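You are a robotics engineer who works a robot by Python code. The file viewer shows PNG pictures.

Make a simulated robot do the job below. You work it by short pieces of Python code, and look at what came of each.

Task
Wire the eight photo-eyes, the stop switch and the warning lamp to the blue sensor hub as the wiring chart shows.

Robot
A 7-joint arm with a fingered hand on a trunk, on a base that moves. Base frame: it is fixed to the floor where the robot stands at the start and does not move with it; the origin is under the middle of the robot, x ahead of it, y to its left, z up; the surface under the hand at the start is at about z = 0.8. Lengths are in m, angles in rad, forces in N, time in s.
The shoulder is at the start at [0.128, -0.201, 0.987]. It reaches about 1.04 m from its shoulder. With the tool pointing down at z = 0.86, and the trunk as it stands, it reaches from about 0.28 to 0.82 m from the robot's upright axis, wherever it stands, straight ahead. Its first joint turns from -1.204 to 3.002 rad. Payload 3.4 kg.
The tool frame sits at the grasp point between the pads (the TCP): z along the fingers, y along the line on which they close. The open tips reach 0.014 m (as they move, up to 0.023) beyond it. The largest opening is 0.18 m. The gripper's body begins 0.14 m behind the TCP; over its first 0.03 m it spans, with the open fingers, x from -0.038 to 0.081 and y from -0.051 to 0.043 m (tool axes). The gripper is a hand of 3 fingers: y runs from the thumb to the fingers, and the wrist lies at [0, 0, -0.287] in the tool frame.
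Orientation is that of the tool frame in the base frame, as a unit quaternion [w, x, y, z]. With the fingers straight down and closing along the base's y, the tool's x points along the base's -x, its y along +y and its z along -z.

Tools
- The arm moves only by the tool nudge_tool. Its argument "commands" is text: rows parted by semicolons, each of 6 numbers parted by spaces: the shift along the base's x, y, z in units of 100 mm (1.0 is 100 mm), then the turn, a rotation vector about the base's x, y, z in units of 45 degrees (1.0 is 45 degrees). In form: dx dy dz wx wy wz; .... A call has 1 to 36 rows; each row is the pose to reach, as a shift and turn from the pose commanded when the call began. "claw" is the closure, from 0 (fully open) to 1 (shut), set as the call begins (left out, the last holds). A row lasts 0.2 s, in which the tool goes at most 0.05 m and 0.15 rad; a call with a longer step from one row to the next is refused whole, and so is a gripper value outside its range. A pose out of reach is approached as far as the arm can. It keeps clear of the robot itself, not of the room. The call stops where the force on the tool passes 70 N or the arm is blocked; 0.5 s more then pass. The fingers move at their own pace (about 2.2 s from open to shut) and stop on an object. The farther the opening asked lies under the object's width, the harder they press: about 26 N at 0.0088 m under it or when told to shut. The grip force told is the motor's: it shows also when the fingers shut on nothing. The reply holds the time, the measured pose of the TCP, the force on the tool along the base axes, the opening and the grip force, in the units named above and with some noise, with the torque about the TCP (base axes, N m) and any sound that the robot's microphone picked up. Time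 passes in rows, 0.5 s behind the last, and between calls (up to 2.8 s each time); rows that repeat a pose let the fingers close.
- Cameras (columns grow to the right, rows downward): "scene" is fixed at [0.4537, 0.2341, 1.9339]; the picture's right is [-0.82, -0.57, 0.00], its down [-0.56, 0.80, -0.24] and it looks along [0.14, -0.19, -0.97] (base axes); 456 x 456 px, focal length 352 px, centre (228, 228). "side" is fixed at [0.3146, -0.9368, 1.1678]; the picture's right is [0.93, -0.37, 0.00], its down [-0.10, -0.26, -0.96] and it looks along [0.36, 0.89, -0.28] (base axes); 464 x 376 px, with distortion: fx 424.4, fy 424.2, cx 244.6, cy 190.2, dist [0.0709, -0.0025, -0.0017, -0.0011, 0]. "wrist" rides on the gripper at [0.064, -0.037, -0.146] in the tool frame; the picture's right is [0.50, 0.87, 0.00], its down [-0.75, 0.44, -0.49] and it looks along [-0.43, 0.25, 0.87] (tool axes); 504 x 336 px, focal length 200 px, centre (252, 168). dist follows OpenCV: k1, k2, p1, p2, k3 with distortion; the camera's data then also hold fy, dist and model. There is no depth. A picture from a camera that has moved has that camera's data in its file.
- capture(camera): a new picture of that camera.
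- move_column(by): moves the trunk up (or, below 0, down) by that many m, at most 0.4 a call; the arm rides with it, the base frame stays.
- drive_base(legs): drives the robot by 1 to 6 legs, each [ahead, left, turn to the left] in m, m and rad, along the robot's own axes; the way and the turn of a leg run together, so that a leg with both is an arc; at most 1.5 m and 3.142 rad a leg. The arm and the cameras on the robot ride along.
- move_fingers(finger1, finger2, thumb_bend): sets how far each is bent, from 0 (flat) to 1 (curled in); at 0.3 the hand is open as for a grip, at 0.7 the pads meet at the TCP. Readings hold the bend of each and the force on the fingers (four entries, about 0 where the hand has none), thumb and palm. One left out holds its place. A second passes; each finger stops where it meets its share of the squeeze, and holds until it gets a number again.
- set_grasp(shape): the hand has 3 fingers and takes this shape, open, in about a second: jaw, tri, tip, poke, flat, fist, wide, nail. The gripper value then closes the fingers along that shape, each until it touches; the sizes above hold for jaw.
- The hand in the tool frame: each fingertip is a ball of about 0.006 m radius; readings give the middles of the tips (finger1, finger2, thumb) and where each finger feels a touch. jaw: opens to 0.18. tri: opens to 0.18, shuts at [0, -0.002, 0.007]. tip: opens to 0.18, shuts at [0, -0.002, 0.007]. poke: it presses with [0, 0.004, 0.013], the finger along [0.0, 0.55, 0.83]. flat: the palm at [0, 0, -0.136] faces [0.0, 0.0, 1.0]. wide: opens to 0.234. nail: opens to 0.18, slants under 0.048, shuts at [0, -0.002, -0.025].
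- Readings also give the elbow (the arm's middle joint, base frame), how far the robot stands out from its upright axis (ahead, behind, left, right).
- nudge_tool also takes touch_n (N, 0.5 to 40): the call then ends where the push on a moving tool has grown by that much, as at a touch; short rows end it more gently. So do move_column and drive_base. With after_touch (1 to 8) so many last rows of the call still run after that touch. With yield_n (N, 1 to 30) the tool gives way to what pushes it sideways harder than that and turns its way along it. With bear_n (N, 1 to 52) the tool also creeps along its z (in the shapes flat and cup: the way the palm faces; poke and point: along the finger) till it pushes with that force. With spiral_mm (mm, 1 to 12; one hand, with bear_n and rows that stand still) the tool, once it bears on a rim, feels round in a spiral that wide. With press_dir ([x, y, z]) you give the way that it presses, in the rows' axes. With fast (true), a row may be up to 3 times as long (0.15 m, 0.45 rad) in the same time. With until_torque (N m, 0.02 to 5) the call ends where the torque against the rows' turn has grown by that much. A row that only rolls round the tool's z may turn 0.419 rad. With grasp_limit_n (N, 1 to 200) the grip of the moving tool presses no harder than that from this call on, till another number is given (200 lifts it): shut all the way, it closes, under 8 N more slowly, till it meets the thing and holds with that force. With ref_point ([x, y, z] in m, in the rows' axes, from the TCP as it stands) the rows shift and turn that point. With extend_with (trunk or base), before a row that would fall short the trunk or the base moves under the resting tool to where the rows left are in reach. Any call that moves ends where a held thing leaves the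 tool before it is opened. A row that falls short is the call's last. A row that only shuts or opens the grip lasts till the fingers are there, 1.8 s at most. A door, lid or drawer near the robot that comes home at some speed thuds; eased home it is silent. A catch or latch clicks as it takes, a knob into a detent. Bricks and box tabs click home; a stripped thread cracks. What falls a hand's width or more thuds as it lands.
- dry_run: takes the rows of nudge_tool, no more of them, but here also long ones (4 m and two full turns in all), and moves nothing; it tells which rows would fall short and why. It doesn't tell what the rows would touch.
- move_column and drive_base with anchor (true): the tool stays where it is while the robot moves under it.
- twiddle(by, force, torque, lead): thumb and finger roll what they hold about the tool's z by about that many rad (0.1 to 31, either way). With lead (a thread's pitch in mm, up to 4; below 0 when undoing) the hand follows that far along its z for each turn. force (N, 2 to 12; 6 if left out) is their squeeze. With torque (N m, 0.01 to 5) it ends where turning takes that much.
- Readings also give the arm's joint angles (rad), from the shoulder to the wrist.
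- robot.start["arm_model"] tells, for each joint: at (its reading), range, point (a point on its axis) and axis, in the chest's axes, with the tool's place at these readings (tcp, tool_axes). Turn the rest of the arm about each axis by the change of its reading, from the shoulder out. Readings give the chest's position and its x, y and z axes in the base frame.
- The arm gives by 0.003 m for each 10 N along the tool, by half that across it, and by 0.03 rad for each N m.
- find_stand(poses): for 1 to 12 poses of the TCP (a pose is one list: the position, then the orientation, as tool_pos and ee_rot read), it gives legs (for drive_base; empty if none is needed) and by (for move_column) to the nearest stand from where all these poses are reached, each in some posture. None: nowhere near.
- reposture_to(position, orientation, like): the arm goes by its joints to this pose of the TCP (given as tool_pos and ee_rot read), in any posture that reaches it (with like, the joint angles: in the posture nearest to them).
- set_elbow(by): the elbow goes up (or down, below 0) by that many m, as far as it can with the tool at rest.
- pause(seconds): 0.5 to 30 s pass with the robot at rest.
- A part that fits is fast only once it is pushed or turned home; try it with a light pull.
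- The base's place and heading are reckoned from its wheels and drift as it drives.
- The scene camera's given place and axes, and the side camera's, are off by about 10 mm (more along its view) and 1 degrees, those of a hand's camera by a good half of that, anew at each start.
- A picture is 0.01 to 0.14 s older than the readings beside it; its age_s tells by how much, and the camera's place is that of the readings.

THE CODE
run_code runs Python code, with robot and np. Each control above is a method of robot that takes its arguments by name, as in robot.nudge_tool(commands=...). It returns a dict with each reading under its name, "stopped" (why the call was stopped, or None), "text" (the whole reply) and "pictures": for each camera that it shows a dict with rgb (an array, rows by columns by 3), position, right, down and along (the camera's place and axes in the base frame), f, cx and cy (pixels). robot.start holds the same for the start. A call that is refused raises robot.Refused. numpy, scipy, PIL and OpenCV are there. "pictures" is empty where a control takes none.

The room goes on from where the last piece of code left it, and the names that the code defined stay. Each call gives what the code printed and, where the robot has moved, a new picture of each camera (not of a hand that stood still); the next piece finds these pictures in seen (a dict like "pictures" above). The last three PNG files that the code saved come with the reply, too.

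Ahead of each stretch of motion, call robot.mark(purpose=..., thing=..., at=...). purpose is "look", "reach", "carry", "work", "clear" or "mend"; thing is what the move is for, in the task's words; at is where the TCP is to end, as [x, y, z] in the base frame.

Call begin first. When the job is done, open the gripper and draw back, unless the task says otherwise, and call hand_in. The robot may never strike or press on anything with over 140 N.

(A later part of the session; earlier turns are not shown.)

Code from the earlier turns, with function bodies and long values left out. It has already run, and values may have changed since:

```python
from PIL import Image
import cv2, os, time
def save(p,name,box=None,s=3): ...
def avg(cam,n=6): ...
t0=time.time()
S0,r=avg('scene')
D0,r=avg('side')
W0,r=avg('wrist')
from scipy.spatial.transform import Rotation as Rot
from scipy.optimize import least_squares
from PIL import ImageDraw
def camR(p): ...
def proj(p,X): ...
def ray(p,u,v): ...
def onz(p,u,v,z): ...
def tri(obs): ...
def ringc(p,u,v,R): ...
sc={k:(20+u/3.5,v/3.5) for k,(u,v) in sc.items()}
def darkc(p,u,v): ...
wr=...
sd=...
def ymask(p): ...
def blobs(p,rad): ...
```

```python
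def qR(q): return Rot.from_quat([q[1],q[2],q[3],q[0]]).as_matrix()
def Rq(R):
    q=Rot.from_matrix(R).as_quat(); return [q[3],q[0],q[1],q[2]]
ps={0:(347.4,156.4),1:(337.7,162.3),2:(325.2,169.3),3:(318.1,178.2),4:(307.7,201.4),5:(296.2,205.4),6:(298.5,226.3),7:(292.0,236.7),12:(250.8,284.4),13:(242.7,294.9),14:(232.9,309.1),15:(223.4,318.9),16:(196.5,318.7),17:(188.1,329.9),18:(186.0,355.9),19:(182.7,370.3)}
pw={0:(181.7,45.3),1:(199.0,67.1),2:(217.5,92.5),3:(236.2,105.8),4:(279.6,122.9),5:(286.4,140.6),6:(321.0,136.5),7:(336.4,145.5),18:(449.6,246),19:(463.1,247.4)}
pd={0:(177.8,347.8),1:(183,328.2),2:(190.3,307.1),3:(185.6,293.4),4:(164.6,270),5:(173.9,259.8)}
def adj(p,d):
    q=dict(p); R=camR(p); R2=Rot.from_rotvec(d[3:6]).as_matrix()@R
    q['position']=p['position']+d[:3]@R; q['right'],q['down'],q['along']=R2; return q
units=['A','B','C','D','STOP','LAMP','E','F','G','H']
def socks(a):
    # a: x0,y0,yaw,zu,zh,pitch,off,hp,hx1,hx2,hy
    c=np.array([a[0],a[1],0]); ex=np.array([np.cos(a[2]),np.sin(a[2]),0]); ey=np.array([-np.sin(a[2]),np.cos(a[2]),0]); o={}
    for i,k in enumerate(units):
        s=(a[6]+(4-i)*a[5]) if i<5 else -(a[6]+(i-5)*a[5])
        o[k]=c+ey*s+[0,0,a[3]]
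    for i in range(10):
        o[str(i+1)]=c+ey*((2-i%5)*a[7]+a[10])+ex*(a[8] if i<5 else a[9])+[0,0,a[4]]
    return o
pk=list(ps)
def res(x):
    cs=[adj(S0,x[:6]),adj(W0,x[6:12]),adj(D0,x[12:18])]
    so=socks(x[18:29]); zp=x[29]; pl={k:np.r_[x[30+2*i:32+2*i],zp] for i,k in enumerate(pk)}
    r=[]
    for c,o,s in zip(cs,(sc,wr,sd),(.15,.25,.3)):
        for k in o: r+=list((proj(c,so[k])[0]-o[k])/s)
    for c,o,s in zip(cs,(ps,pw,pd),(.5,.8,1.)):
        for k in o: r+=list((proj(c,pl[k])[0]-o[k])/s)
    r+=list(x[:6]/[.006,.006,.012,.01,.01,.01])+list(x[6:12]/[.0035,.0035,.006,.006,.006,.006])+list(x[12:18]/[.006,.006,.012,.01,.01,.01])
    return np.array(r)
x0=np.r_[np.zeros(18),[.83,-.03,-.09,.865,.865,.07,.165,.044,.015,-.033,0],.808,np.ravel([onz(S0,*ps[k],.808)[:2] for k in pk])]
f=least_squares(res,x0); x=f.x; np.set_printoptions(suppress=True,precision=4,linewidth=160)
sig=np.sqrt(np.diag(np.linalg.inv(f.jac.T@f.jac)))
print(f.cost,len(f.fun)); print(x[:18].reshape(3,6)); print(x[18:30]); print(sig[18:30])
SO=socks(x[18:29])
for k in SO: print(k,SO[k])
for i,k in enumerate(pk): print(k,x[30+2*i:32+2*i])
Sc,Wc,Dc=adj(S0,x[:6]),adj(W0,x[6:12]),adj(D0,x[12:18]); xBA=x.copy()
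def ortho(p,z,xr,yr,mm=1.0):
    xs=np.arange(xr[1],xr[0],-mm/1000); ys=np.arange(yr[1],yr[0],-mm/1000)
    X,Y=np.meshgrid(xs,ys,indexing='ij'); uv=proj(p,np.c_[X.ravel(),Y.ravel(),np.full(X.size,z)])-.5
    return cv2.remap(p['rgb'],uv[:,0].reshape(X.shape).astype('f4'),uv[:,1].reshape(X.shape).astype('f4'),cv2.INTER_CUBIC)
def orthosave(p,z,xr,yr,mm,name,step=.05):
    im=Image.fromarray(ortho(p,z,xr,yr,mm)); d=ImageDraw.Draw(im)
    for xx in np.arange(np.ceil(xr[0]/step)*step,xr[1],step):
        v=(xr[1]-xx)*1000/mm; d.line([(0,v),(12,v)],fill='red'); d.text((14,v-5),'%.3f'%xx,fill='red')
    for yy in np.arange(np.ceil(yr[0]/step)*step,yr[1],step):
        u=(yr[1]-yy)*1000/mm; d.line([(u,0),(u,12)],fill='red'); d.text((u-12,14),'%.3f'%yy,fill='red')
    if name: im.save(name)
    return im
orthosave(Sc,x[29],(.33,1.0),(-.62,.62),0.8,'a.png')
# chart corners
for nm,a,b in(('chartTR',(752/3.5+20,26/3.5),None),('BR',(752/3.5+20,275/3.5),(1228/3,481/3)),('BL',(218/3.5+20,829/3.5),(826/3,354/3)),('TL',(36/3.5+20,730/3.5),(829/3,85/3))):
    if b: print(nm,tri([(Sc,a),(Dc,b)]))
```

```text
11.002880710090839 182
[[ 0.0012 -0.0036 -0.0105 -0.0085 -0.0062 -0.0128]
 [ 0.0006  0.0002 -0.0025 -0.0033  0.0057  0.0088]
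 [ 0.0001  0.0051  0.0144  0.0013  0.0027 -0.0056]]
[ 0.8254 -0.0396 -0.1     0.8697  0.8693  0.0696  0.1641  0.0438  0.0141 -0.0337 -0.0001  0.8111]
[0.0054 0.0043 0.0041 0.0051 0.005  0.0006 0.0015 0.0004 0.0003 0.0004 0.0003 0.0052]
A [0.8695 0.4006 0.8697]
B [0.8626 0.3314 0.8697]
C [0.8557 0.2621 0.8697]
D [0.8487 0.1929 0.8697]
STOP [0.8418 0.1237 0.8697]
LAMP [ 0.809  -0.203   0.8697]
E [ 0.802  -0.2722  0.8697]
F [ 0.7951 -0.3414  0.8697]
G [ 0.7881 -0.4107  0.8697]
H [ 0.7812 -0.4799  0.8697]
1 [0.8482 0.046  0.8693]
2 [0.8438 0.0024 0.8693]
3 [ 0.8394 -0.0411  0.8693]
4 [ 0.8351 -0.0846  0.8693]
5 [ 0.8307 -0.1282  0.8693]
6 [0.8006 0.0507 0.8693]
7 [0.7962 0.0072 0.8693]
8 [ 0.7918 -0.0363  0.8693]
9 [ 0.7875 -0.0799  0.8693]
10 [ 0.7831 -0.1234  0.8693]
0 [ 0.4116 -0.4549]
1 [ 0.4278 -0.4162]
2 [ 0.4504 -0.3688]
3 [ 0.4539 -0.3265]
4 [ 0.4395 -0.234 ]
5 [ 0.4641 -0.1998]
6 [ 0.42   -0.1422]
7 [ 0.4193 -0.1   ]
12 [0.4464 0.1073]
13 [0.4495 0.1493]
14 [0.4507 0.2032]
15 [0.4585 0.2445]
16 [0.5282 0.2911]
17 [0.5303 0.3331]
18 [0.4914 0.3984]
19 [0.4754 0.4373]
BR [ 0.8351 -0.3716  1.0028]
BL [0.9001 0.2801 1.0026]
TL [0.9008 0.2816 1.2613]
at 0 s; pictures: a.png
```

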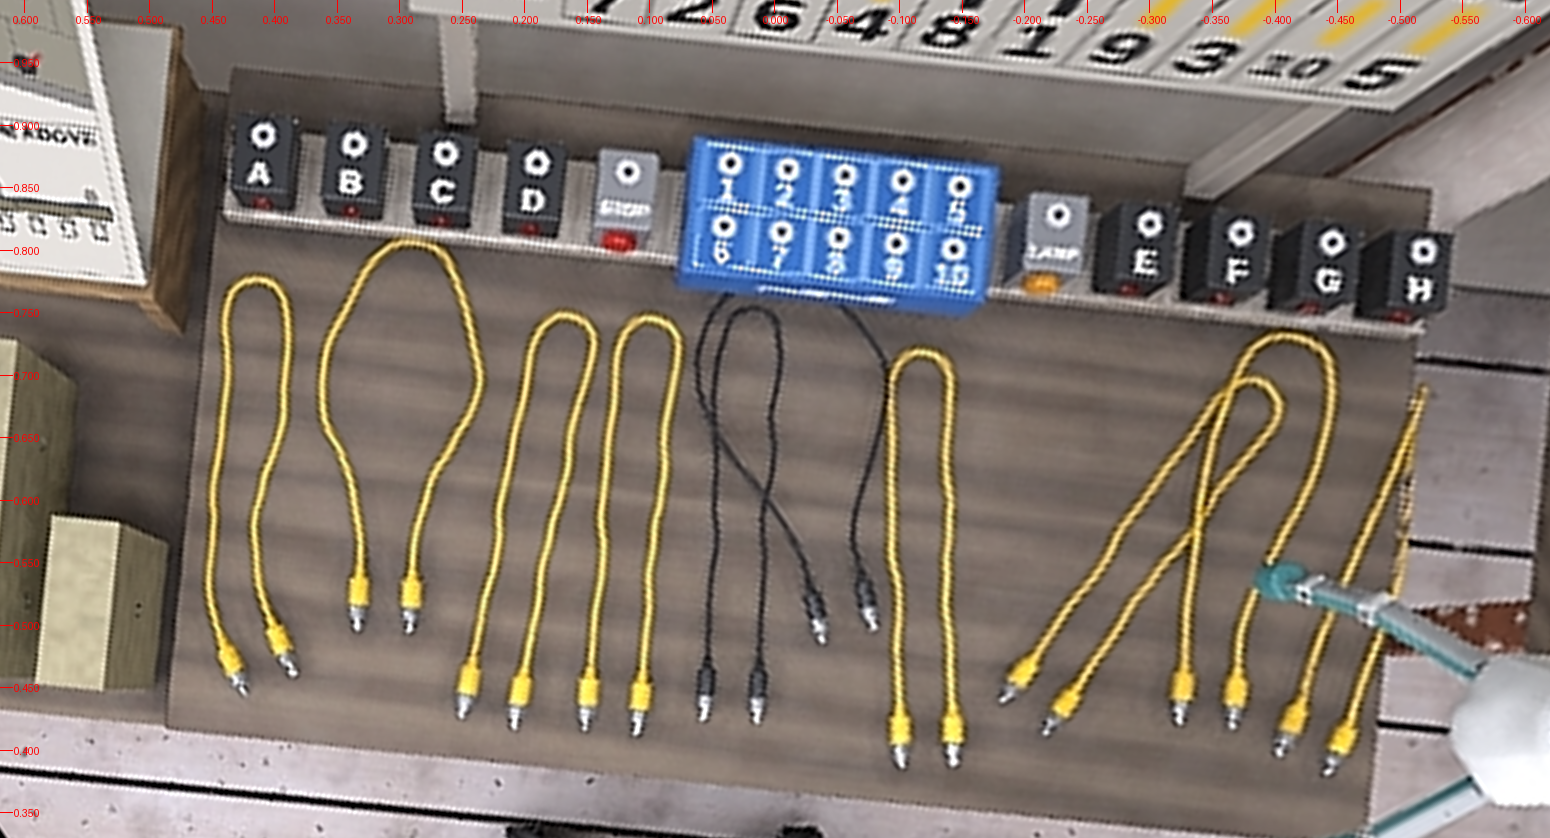

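```python
st=robot.start
T0=np.array(st['tool_pos']); R0=qR(st['ee_rot'])
def over(p,pts,box,s,name,col='red',r=3):
    im=Image.fromarray(p['rgb']).crop(box); im=im.resize((int(im.width*s),int(im.height*s)),Image.BICUBIC); d=ImageDraw.Draw(im)
    if len(pts):
      for u,v in proj(p,np.array(pts)):
        u=(u-box[0])*s; v=(v-box[1])*s; d.ellipse([u-r,v-r,u+r,v+r],outline=col)
    if name: im.save(name)
    return im
tips=[T0+R0@np.array(t) for t in st['fingertips']]
over(Dc,tips,(75,10,225,165),9,'a.png')
a=over(Wc,tips,(85,60,165,160),7,None); b=over(Wc,tips,(340,60,440,170),7,None); c=over(Wc,tips,(215,215,280,300),8,None)
def hcat(ims,name):
    W=sum(i.width for i in ims); H=max(i.height for i in ims); o=Image.new('RGB',(W,H)); x=0
    for i in ims: o.paste(i,(x,0)); x+=i.width
    if name: o.save(name)
    return o
hcat([a,b,c],'b.png')
over(Sc,tips,(290,90,400,200),10,'c.png')
```

```text
at 0 s; pictures: a.png, b.png, c.png
```

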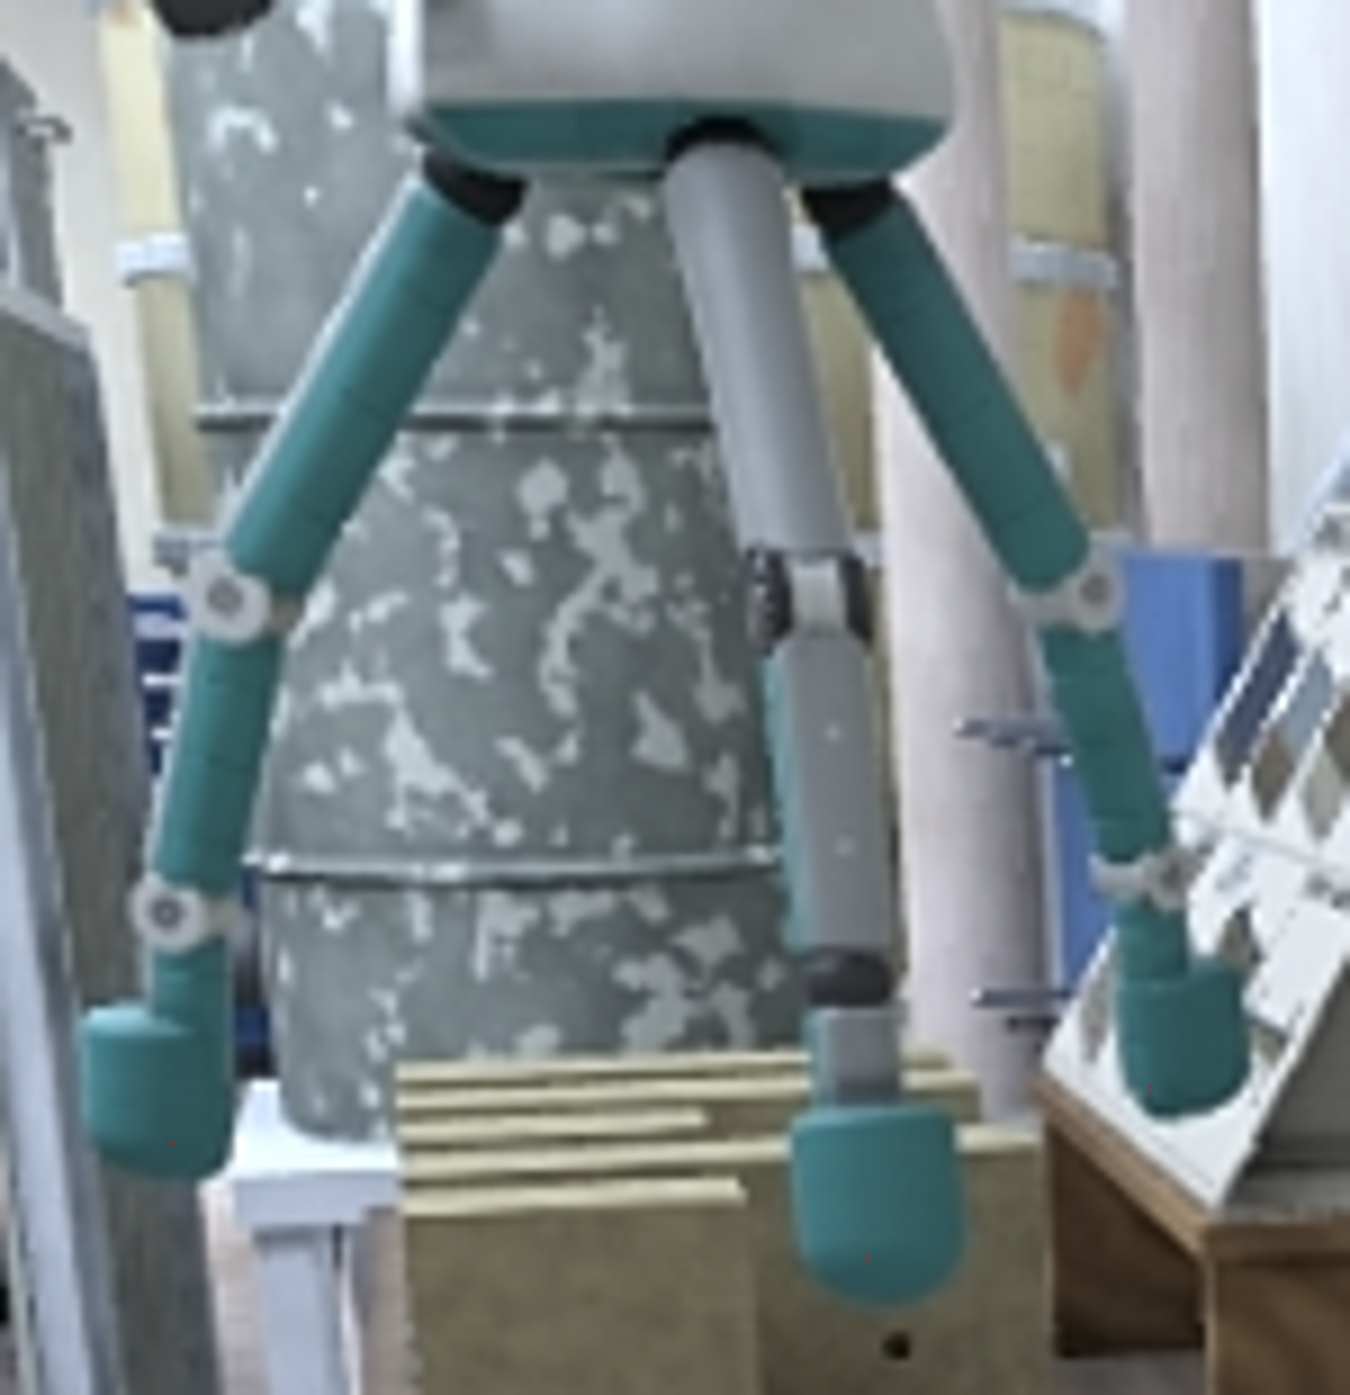

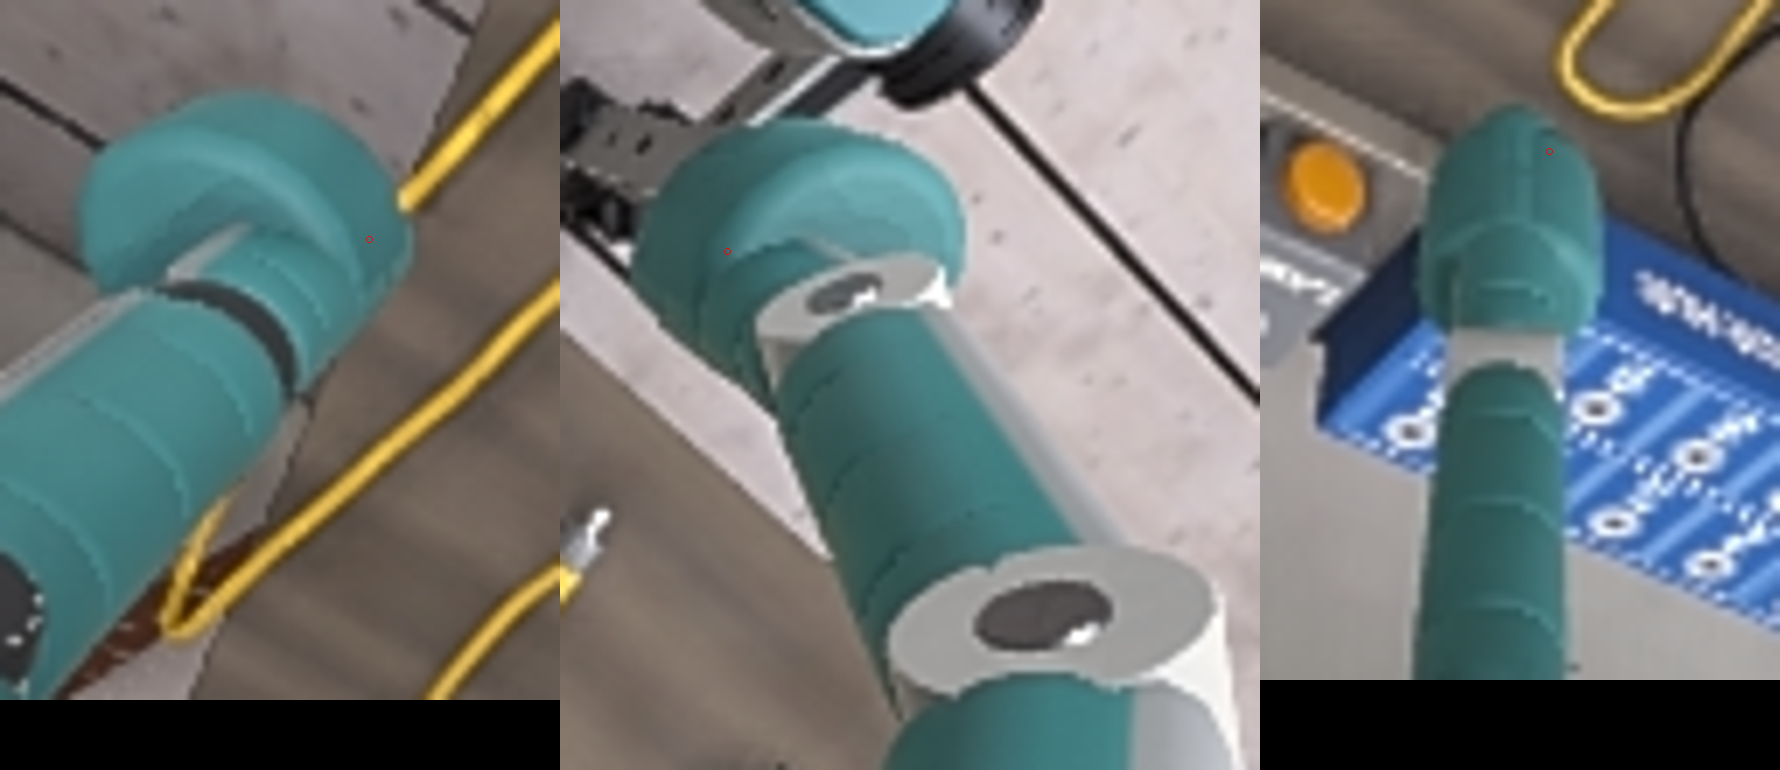

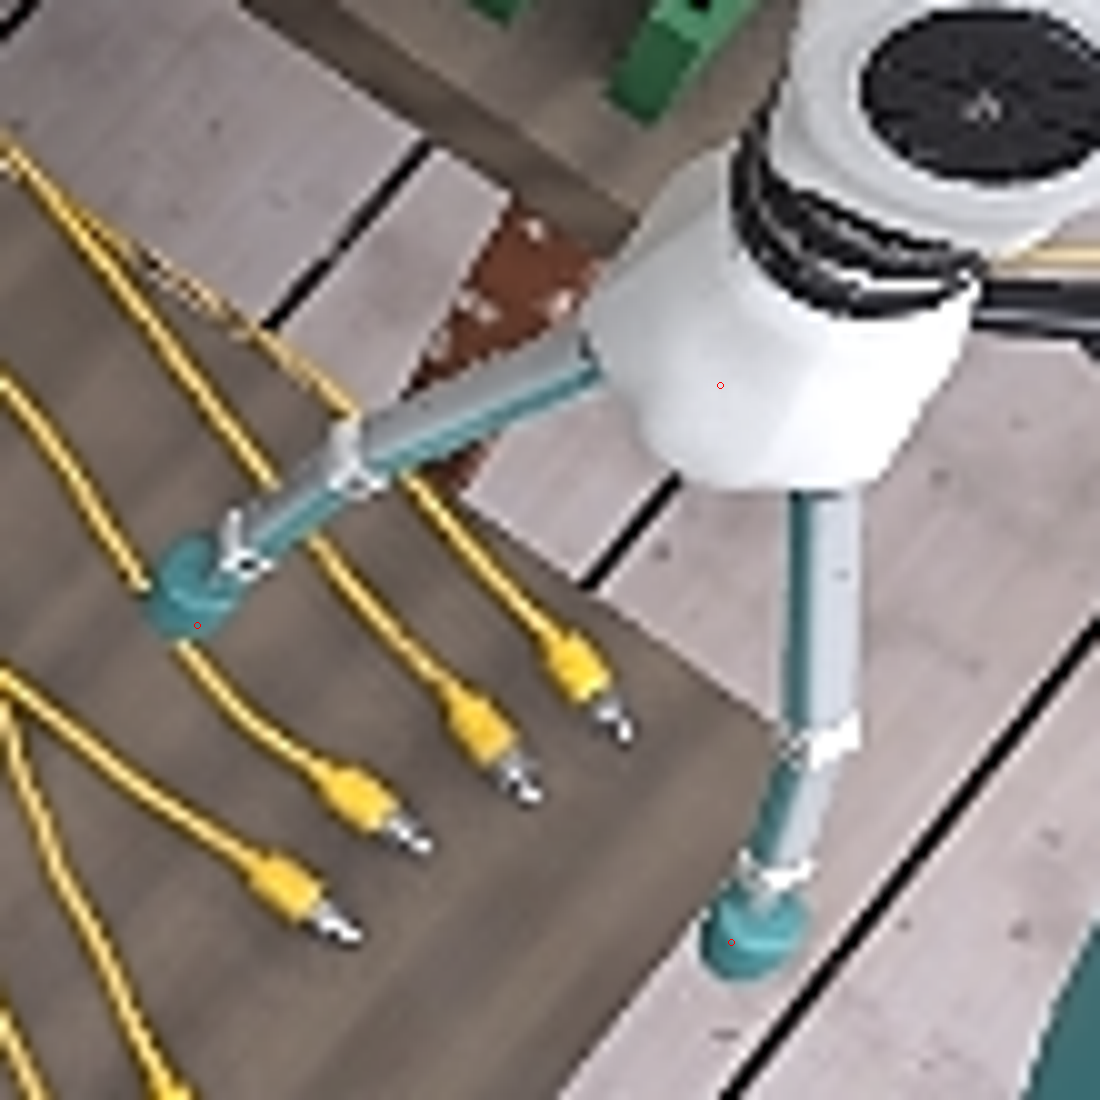

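```python
AM=st['arm_model']; q_at=np.array(AM['at']); JP=np.array(AM['point']); JA=np.array(AM['axis']); JA/=np.linalg.norm(JA,axis=1)[:,None]; RG=np.array(AM['range'])
def orth(M):
    U,_,Vt=np.linalg.svd(M); return U@Vt
tcp_c=np.array(AM['tcp']); Rt_c=orth(np.array(AM['tool_axes']).T)
def chest(r): return np.array(r['chest position']), orth(np.array(r['chest axes']).T)
def rod(a,t):
    K=np.array([[0,-a[2],a[1]],[a[2],0,-a[0]],[-a[1],a[0],0]]); return np.eye(3)+np.sin(t)*K+(1-np.cos(t))*K@K
def fk(q,ch):
    R=ch[1].copy(); t=ch[0].copy(); pts=[]; ax=[]
    for i in range(7):
        pts.append(R@JP[i]+t); ax.append(R@JA[i])
        Ri=rod(JA[i],q[i]-q_at[i]); t=t+R@(JP[i]-Ri@JP[i]); R=R@Ri
    return R@tcp_c+t, R@Rt_c, np.array(pts), np.array(ax)
print(fk(st['joint angles'],chest(st))[:3])
MID=RG.mean(1); HALF=(RG[:,1]-RG[:,0])/2
def ik(T,R,ch,q0,it=150,gain=0.05):
    q=np.array(q0,float)
    for k in range(it):
        p,Rr,pts,ax=fk(q,ch)
        e=np.r_[T-p,0.3*Rot.from_matrix(R@Rr.T).as_rotvec()]
        J=np.r_[np.cross(ax,p-pts).T,0.3*ax.T]
        Ji=J.T@np.linalg.inv(J@J.T+1e-4*np.eye(6))
        m=np.minimum(q-RG[:,0],RG[:,1]-q); g=-np.sign(q-MID)*np.exp(-m/0.25)
        dq=Ji@e+(np.eye(7)-Ji@J)@g*(gain*4 if k<it-10 else 0)
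        dq*=min(1,0.3/np.abs(dq).max()); q=np.clip(q+dq,RG[:,0],RG[:,1])
    return q,np.linalg.norm(e),np.minimum(q-RG[:,0],RG[:,1]-q)
GX=np.array([-.5,.8660254,0]); GY=np.array([-.8660254,-.5,0]); GZ=np.array([0,0,1.])
def plugframe(al):  # columns in the tool frame: side, n (bench side), d (to the pin)
    return np.c_[GX, GY*np.cos(al)+GZ*np.sin(al), -GY*np.sin(al)+GZ*np.cos(al)]
def Rpick(az,al):  # az: heading of the cable side (0 = +x)
    d=-np.array([np.cos(az),np.sin(az),0]); n=np.array([0,0,-1.]); return np.c_[np.cross(n,d),n,d]@plugframe(al).T
def Rins(az,al):
    n=np.array([np.cos(az),np.sin(az),0]); d=np.array([0,0,-1.]); return np.c_[np.cross(n,d),n,d]@plugframe(al).T
ch0=chest(st)
for al in (30,38):
  a=np.radians(al)
  for dz in (0,0.15,0.3):
    ch=(ch0[0]+[0,0,dz],ch0[1]); print('al',al,'dz',dz)
    for nm,T,R in [('p0',[.41,-.455,.82],Rpick(-.25,a)),('p4',[.44,-.234,.82],Rpick(-.6,a)),('p6',[.42,-.14,.82],Rpick(0,a)),('p8',[.52,-.07,.82],Rpick(.2,a)),('p13',[.45,.15,.82],Rpick(0,a)),
                   ('H',[.77,-.48,.89],Rins(-.1,a)),('3',[.83,-.04,.89],Rins(-.1,a)),('D',[.835,.19,.89],Rins(.3,a))]:
        q,e,m=ik(np.array(T),R,ch,st['joint angles']); print('  ',nm,np.round(q,2),round(e,4),round(m.min(),2),m.argmin()+1, np.round(fk(q,ch)[2][3],2))
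a=np.radians(32)
print(robot.find_stand(poses=[list(T)+Rq(R) for T,R in [([.41,-.455,.82],Rpick(-.25,a)),([.52,-.07,.82],Rpick(.2,a)),([.45,.15,.82],Rpick(0,a)),([.77,-.48,.89],Rins(-.1,a)),([.835,.19,.89],Rins(.3,a))]]))
```

```text
(array([ 0.4227, -0.2997,  1.0703]), array([[-1.    ,  0.0003,  0.0036],
       [ 0.0003,  1.    , -0.0035],
       [-0.0036, -0.0035, -1.    ]]), array([[ 0.1274, -0.1261,  0.9879],
       [ 0.1274, -0.201 ,  0.9879],
       [ 0.1052, -0.2651,  1.0813],
       [ 0.0843, -0.4129,  1.3078],
       [ 0.1972, -0.4087,  1.3423],
       [ 0.4216, -0.2986,  1.3575],
       [ 0.4218, -0.2989,  1.3025]]))
al 30 dz 0
   p0 [-0.44  2.4  -0.11  1.28 -0.59  1.97  0.97] 0.0 0.03 6 [ 0.35 -0.46  1.16]
   p4 [-0.56  2.22  0.42  1.61 -0.37  1.73  1.8 ] 0.0 0.28 6 [ 0.34 -0.5   1.11]
   p6 [-0.82  2.56  0.82  1.58 -0.52  1.86  1.75] 0.0 0.01 2 [ 0.45 -0.39  1.09]
   p8 [-1.02  2.57  1.02  1.07 -0.65  2.01  1.62] 0.1661 0.0 2 [ 0.46 -0.39  1.03]
   p13 [-1.14  2.57  1.26  1.26 -0.48  1.78  2.15] 0.2524 0.0 2 [ 0.47 -0.38  1.  ]
   H [-0.33  2.07  0.69  1.32 -1.3   1.08  1.25] 0.0 0.5 2 [ 0.28 -0.53  1.13]
   3 [-0.84  2.57  1.45  1.27 -1.7   1.39  2.04] 0.1278 0.0 2 [ 0.45 -0.38  1.1 ]
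   D [-0.89  2.57  1.51  1.2  -1.66  1.29  1.9 ] 0.3579 0.0 2 [ 0.45 -0.38  1.09]
al 30 dz 0.15
   p0 [-0.82  2.34  0.09  1.16 -0.61  1.8   0.98] 0.0 0.21 6 [ 0.39 -0.48  1.21]
   p4 [-0.86  2.31  0.38  1.5  -0.37  1.53  1.58] 0.0 0.25 2 [ 0.39 -0.48  1.2 ]
   p6 [-1.11  2.57  0.83  1.45 -0.68  1.73  1.66] 0.0165 0.0 2 [ 0.46 -0.39  1.15]
   p8 [-1.15  2.57  1.01  1.01 -0.79  2.    1.53] 0.1812 0.0 1 [ 0.47 -0.39  1.14]
   p13 [-1.15  2.57  1.07  1.21 -0.53  1.64  1.95] 0.2912 0.0 1 [ 0.47 -0.39  1.14]
   H [-0.5   2.05  0.55  1.41 -1.34  0.76  1.32] 0.0 0.51 2 [ 0.29 -0.53  1.24]
   3 [-1.05  2.57  1.4   1.36 -1.88  1.24  2.17] 0.1207 0.0 2 [ 0.46 -0.38  1.18]
   D [-1.11  2.57  1.5   1.29 -1.9   1.21  2.01] 0.3638 0.0 2 [ 0.47 -0.38  1.16]
al 30 dz 0.3
   p0 [-1.15  2.51 -0.01  0.89 -0.31  1.65  0.8 ] 0.0553 0.0 1 [ 0.44 -0.43  1.27]
   p4 [-1.15  2.53  0.25  1.25 -0.14  1.4   1.29] 0.0157 0.0 1 [ 0.45 -0.42  1.27]
   p6 [-1.15  2.57  0.64  1.22 -0.63  1.55  1.44] 0.1268 0.0 1 [ 0.46 -0.39  1.28]
   p8 [-1.15  2.57  0.75  0.88 -0.69  1.78  1.34] 0.2752 0.0 1 [ 0.46 -0.39  1.28]
   p13 [-1.15  2.57  0.86  1.12 -0.48  1.49  1.75] 0.3712 0.0 1 [ 0.46 -0.39  1.28]
   H [-0.77  2.17  0.41  1.33 -1.22  0.39  1.32] 0.0 0.38 1 [ 0.35 -0.51  1.36]
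   3 [-1.15  2.57  1.1   1.65  0.93 -1.06 -0.43] 0.1516 0.0 1 [ 0.47 -0.39  1.29]
   D [-1.15  2.57  1.18  1.6   0.92 -1.04 -0.6 ] 0.3907 0.0 1 [ 0.47 -0.39  1.29]
al 38 dz 0
   p0 [-0.31  2.33 -0.09  1.37 -0.65  1.89  1.05] 0.0 0.12 6 [ 0.32 -0.48  1.17]
   p4 [-0.47  2.19  0.44  1.67 -0.46  1.65  1.87] 0.0 0.35 6 [ 0.32 -0.51  1.12]
   p6 [-0.76  2.52  0.85  1.66 -0.59  1.78  1.79] 0.0 0.05 2 [ 0.43 -0.41  1.11]
   p8 [-1.    2.57  1.14  1.17 -0.74  2.01  1.69] 0.1251 0.0 2 [ 0.46 -0.39  1.04]
   p13 [-1.08  2.57  1.28  1.32 -0.56  1.72  2.18] 0.2421 0.0 2 [ 0.47 -0.38  1.02]
   H [-0.23  1.99  0.62  1.47 -1.41  0.94  1.34] 0.0 0.58 2 [ 0.25 -0.55  1.11]
   3 [-0.85  2.57  1.47  1.41 -1.85  1.35  2.17] 0.1023 0.0 2 [ 0.45 -0.38  1.1 ]
   D [-0.91  2.57  1.54  1.32 -1.83  1.24  2.01] 0.3328 0.0 2 [ 0.45 -0.38  1.08]
al 38 dz 0.15
   p0 [-0.69  2.25  0.12  1.29 -0.71  1.69  1.08] 0.0 0.31 6 [ 0.36 -0.5   1.23]
   p4 [-0.78  2.26  0.41  1.6  -0.48  1.42  1.68] 0.0 0.31 2 [ 0.37 -0.49  1.21]
   p6 [-1.01  2.57  0.8   1.57 -0.72  1.6   1.69] 0.0031 0.0 2 [ 0.46 -0.39  1.18]
   p8 [-1.15  2.57  1.09  1.11 -0.88  1.91  1.59] 0.1479 0.0 1 [ 0.47 -0.39  1.14]
   p13 [-1.15  2.57  1.14  1.28 -0.65  1.57  2.03] 0.2728 0.0 1 [ 0.47 -0.39  1.14]
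   H [-0.43  1.98  0.5   1.52 -1.53  0.62  1.47] 0.0 0.58 2 [ 0.27 -0.55  1.23]
   3 [-1.06  2.57  1.41  1.49 -2.07  1.23  2.32] 0.1022 0.0 2 [ 0.46 -0.38  1.18]
   D [-1.15  2.57  1.35  1.71  0.91 -1.2  -0.65] 0.3287 0.0 1 [ 0.47 -0.38  1.15]
al 38 dz 0.3
   p0 [-1.12  2.39  0.13  1.06 -0.5   1.5   0.92] 0.0 0.04 1 [ 0.41 -0.46  1.28]
   p4 [-1.1   2.44  0.32  1.39 -0.31  1.24  1.42] 0.0 0.06 1 [ 0.43 -0.44  1.29]
   p6 [-1.15  2.57  0.69  1.35 -0.73  1.43  1.53] 0.0846 0.0 1 [ 0.46 -0.39  1.28]
   p8 [-1.15  2.57  0.82  0.99 -0.79  1.67  1.41] 0.236 0.0 1 [ 0.46 -0.39  1.28]
   p13 [-1.15  2.57  0.92  1.2  -0.61  1.39  1.83] 0.3471 0.0 1 [ 0.46 -0.39  1.28]
   H [-0.75  2.13  0.42  1.42 -1.64  0.27  1.7 ] 0.0 0.4 1 [ 0.33 -0.52  1.35]
   3 [-1.15  2.57  1.02  1.71  0.7  -1.07 -0.25] 0.1481 0.0 1 [ 0.47 -0.39  1.29]
   D [-1.15  2.57  1.11  1.66  0.68 -1.02 -0.42] 0.3802 0.0 1 [ 0.47 -0.39  1.29]
{'stopped': None, 'text': 'legs: [[0.075, 0.075, 0.0]]\nby: 0.0', 'legs': [[0.075, 0.075, 0.0]], 'by': 0.0, 'pictures': {}}
at 0 s; pictures: scene, wrist, side
```

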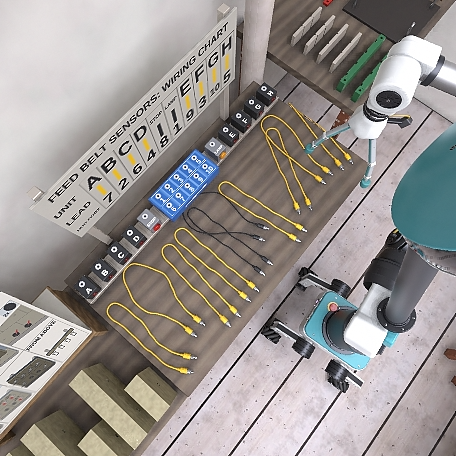

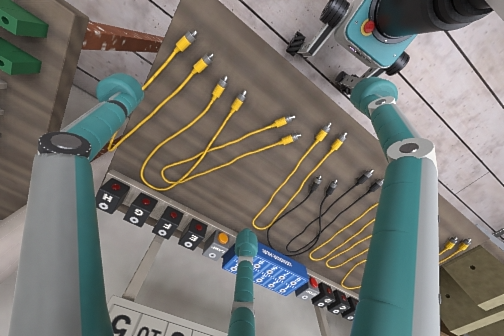

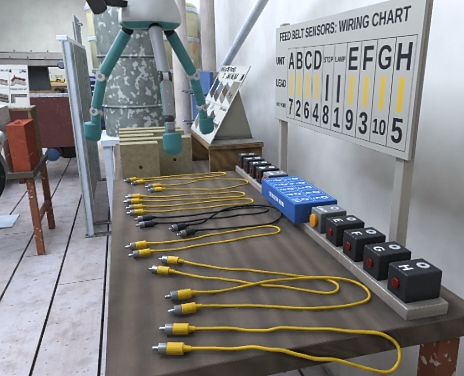

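```python
a=np.radians(33)
seedA=np.array([-.5,2.2,.4,1.5,-.5,1.5,1.5]); seedB=np.array([1.9,.7,-2.0,1.4,-.8,1.5,1.5])
t0=time.time()
for nm,seed in (('A',seedA),('B',seedB)):
  for dx,dz in ((0,0),(.05,0.0),(.05,.15),(.1,.15),(.1,.3)):
    ch=(ch0[0]+[dx,0,dz],ch0[1]); out=[]
    for kind,x_,z_,f_,az in (('pick',.45,.82,Rpick,0),('ins',.81,.89,Rins,-.1)):
        s=''
        for y in np.arange(-.7,.31,.1):
            q,e,m=ik(np.array([x_,y,z_]),f_(az,a),ch,seed,it=70)
            s+=' %4.2f'%m.min() if e<2e-3 else '   - '
        out.append(kind+s)
    print(nm,dx,dz,' | '.join(out))
print(time.time()-t0)
```

```text
A 0 0 pick   -  0.01 0.02 0.03 0.05 0.04   -    -    -    -    -  | ins 0.35 0.45 0.44 0.38 0.28 0.14   -    -    -    -    - 
A 0.05 0.0 pick 0.07 0.09 0.09 0.10 0.12 0.12   -    -    -    -    -  | ins 0.53 0.58 0.55 0.47 0.36 0.21 0.02   -    -    -    - 
A 0.05 0.15 pick 0.00 0.23 0.24 0.22 0.16 0.06   -    -    -    -    -  | ins 0.56 0.62 0.57 0.47 0.36 0.20 0.01   -    -    -    - 
A 0.1 0.15 pick 0.23 0.30 0.32 0.30 0.24 0.12   -    -    -    -    -  | ins 0.74 0.77 0.70 0.57 0.43 0.26 0.06   -    -    -    - 
A 0.1 0.3 pick   -    -  0.05 0.06 0.02   -    -    -    -    -    -  | ins 0.39 0.51 0.55 0.45 0.32 0.17   -    -    -    -    - 
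B 0 0 pick   -    -    -    -    -  0.02 0.11 0.17 0.18 0.12   -  | ins 0.34 0.74 0.72 0.69 0.66 0.64 0.62 0.61 0.48 0.20   - 
B 0.05 0.0 pick   -    -    -    -    -  0.07 0.18 0.26 0.29 0.26   -  | ins 0.68 0.70 0.68 0.64 0.61 0.58 0.57 0.57 0.53 0.27   - 
B 0.05 0.15 pick   -    -    -  0.03 0.12 0.21 0.29 0.34 0.35 0.26   -  | ins 0.79 0.98 0.97 0.89 0.79 0.76 0.70 0.59 0.54 0.28   - 
B 0.1 0.15 pick   -    -    -  0.04 0.15 0.26 0.35 0.42 0.45 0.32 0.01 | ins 0.97 0.98 0.90 0.72 0.62 0.59 0.60 0.47 0.42 0.31 0.03
B 0.1 0.3 pick   -  0.16 0.19 0.23 0.29 0.35 0.41 0.44 0.43 0.23   -  | ins 0.90 0.90 0.90 0.79 0.64 0.56 0.53 0.45 0.40 0.29 0.00
10.257155656814575
at 0 s; pictures: none, as the robot has not moved
```

```python
LOG=[]
def brief(r,keys=('t','stopped','tool_pos','ee_rot','force','ft_torque','finger_gap','grip_force','bend','finger forces','joint angles')):
    print('; '.join('%s=%s'%(k,r.get(k)) for k in keys))
WV=[dict(p=W0,T=T0,R=R0,base=np.array(st['robot x, y, heading']),stand=0)]
robot.mark(purpose='reach',thing='plug of the yellow lead for photo-eye H',at=[0.42,-0.455,0.82])
r=robot.move_column(by=0.25); LOG.append(r); print(r['text'])
```

```text
t: 3.6
tool_pos: [0.4264, -0.3059, 1.3148]
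ee_rot: [0.001, -0.001, 1.0, 0.001]
force: [0.5, -0.2, -0.7]
ft_torque: [0.03, 0.0, -0.01]
finger_gap: 0.1799
grip_force: 0.1
shape: jaw
bend: [0.3, 0.3, 0.3]
finger forces: [0.1, 0.0, 0.0, 0.1, 0.0, 0.0]
fingertips: [[0.0829, 0.0477, 0.0071], [-0.0833, 0.0485, 0.0077], [0.0001, -0.0964, 0.0067]]
joint angles: [-0.021, 2.571, 0.188, 1.58, -0.574, 1.604, 1.733]
elbow: [0.0806, -0.4029, 1.5644]
trunk travel left (down, up): [-0.35, 0.192]
robot x, y, heading: [0.0014, -0.0033, -0.0]
stands out: [0.52, 0.255, 0.237, 0.487]
chest position: [0.0139, -0.0064, 1.2408]
chest axes: [[0.9992, 0.0002, -0.04], [0.0, 1.0, 0.0045], [0.04, -0.0045, 0.9992]]
at 4 s; pictures: scene, wrist, side
```

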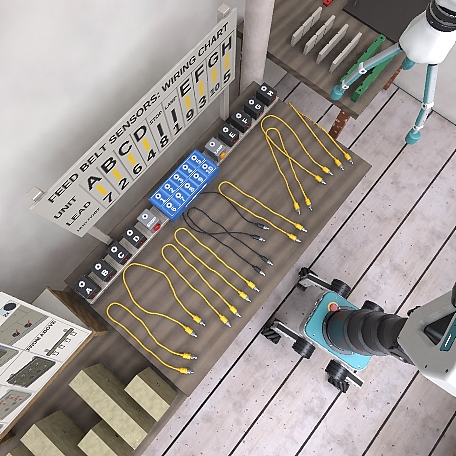

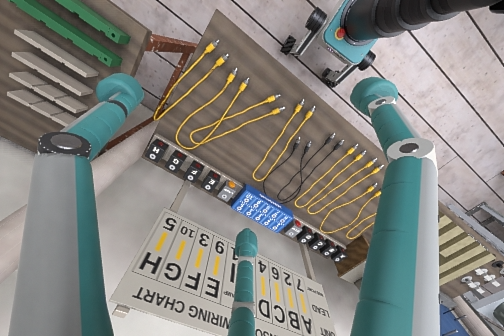

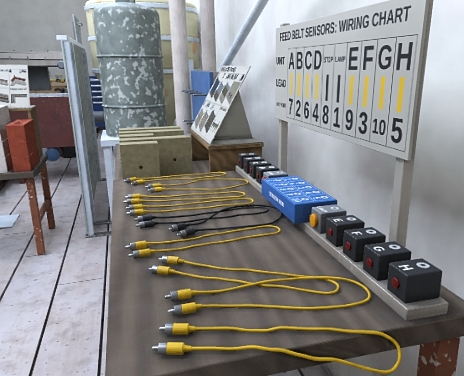

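```python
S1,_=avg('scene'); W1,r1=avg('wrist'); r=LOG[-1]
WV.append(dict(p=W1,T=np.array(r['tool_pos']),R=qR(r['ee_rot']),base=np.array(r['robot x, y, heading']),stand=0))
save(W1,'a.png',(130,0,400,290),5)
im=orthosave(adj(S1,xBA[:6]),0.05,(-.35,.8),(-.9,1.0),1.3,'b.png',.1)
def chest_at(bx,by,th,dz):
    pit=np.radians(max(21.5-19.2*dz/.25,0)); Rz=Rot.from_euler('z',th).as_matrix()
    return np.array([bx,by,0])+Rz@np.array([.305*np.sin(pit),-.002,.992+dz]), Rz@Rot.from_euler('y',pit).as_matrix()
a=np.radians(33)
right=[('p0',[.42,-.455,.82],Rpick(-.25,a)),('p4',[.44,-.234,.82],Rpick(-.6,a)),('p2',[.45,-.37,.82],Rpick(-.05,a)),('p9',[.52,-.03,.82],Rpick(.3,a)),('H',[.77,-.48,.89],Rins(-.3,a)),('1',[.835,.046,.89],Rins(.1,a))]
left=[('p19',[.475,.437,.82],Rpick(.35,a)),('p17',[.53,.333,.82],Rpick(0,a)),('p10',[.455,.01,.82],Rpick(0,a)),('A',[.86,.4,.89],Rins(.3,a)),('4',[.82,-.085,.89],Rins(-.1,a))]
def score(poses,stand,seed=seedB):
    ch=chest_at(*stand); o=[]
    for nm,T,R in poses:
        q,e,m=ik(np.array(T),R,ch,seed,it=60); o.append(m.min() if e<2e-3 else -e)
    return np.array(o)
for stand in [(.1,-.1,0,.25),(.1,-.2,0,.25),(.15,-.1,0,.25),(.15,-.15,-.1,.25),(.2,-.1,0,.25),(.2,-.1,-.1,.25),(.15,-.1,-.3,.25),(.1,-.15,0,.15),(.15,-.1,0,.15),(.15,-.1,-.2,.15),(.15,-.1,-.1,.2)]:
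    print(stand,np.round(score(right,stand),2))
for stand in [(.15,.3,0,.25),(.15,.4,0,.25),(.15,.4,-.1,.25),(.2,.15,0,.25),(.25,.15,0,.25),(.12,.3,.3,.25),(.15,.4,-.1,.15),(.15,.35,0,.15),(.15,.45,-.1,.2)]:
    print(stand,np.round(score(left,stand),2))
```

```text
(0.1, -0.1, 0, 0.25) [ 0.18  0.52  0.19 -0.04  0.79  0.41]
(0.1, -0.2, 0, 0.25) [ 0.27  0.63  0.24 -0.19  0.72  0.12]
(0.15, -0.1, 0, 0.25) [0.23 0.59 0.24 0.04 0.74 0.47]
(0.15, -0.15, -0.1, 0.25) [ 0.25  0.61  0.25 -0.04  0.72  0.22]
(0.2, -0.1, 0, 0.25) [0.26 0.65 0.29 0.18 0.58 0.5 ]
(0.2, -0.1, -0.1, 0.25) [0.25 0.61 0.27 0.12 0.64 0.39]
(0.15, -0.1, -0.3, 0.25) [ 0.16  0.47  0.17 -0.17  0.77  0.12]
(0.1, -0.15, 0, 0.15) [ 0.16  0.59  0.2  -0.01  0.7   0.35]
(0.15, -0.1, 0, 0.15) [0.11 0.57 0.18 0.16 0.58 0.51]
(0.15, -0.1, -0.2, 0.15) [0.14 0.53 0.18 0.03 0.7  0.27]
(0.15, -0.1, -0.1, 0.2) [0.18 0.55 0.21 0.05 0.71 0.37]
(0.15, 0.3, 0, 0.25) [0.05 0.2  0.22 0.62 0.81]
(0.15, 0.4, 0, 0.25) [0.17 0.21 0.15 0.76 0.83]
(0.15, 0.4, -0.1, 0.25) [0.12 0.16 0.14 0.73 0.83]
(0.2, 0.15, 0, 0.25) [-0.2   0.18  0.37  0.3   0.65]
(0.25, 0.15, 0, 0.25) [-0.14  0.28  0.43  0.32  0.48]
(0.12, 0.3, 0.3, 0.25) [0.18 0.29 0.24 0.76 0.8 ]
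(0.15, 0.4, -0.1, 0.15) [0.2  0.22 0.07 0.79 0.87]
(0.15, 0.35, 0, 0.15) [0.21 0.27 0.1  0.79 0.84]
(0.15, 0.45, -0.1, 0.2) [0.19 0.19 0.08 0.78 0.85]
at 4 s; pictures: a.png, b.png
```

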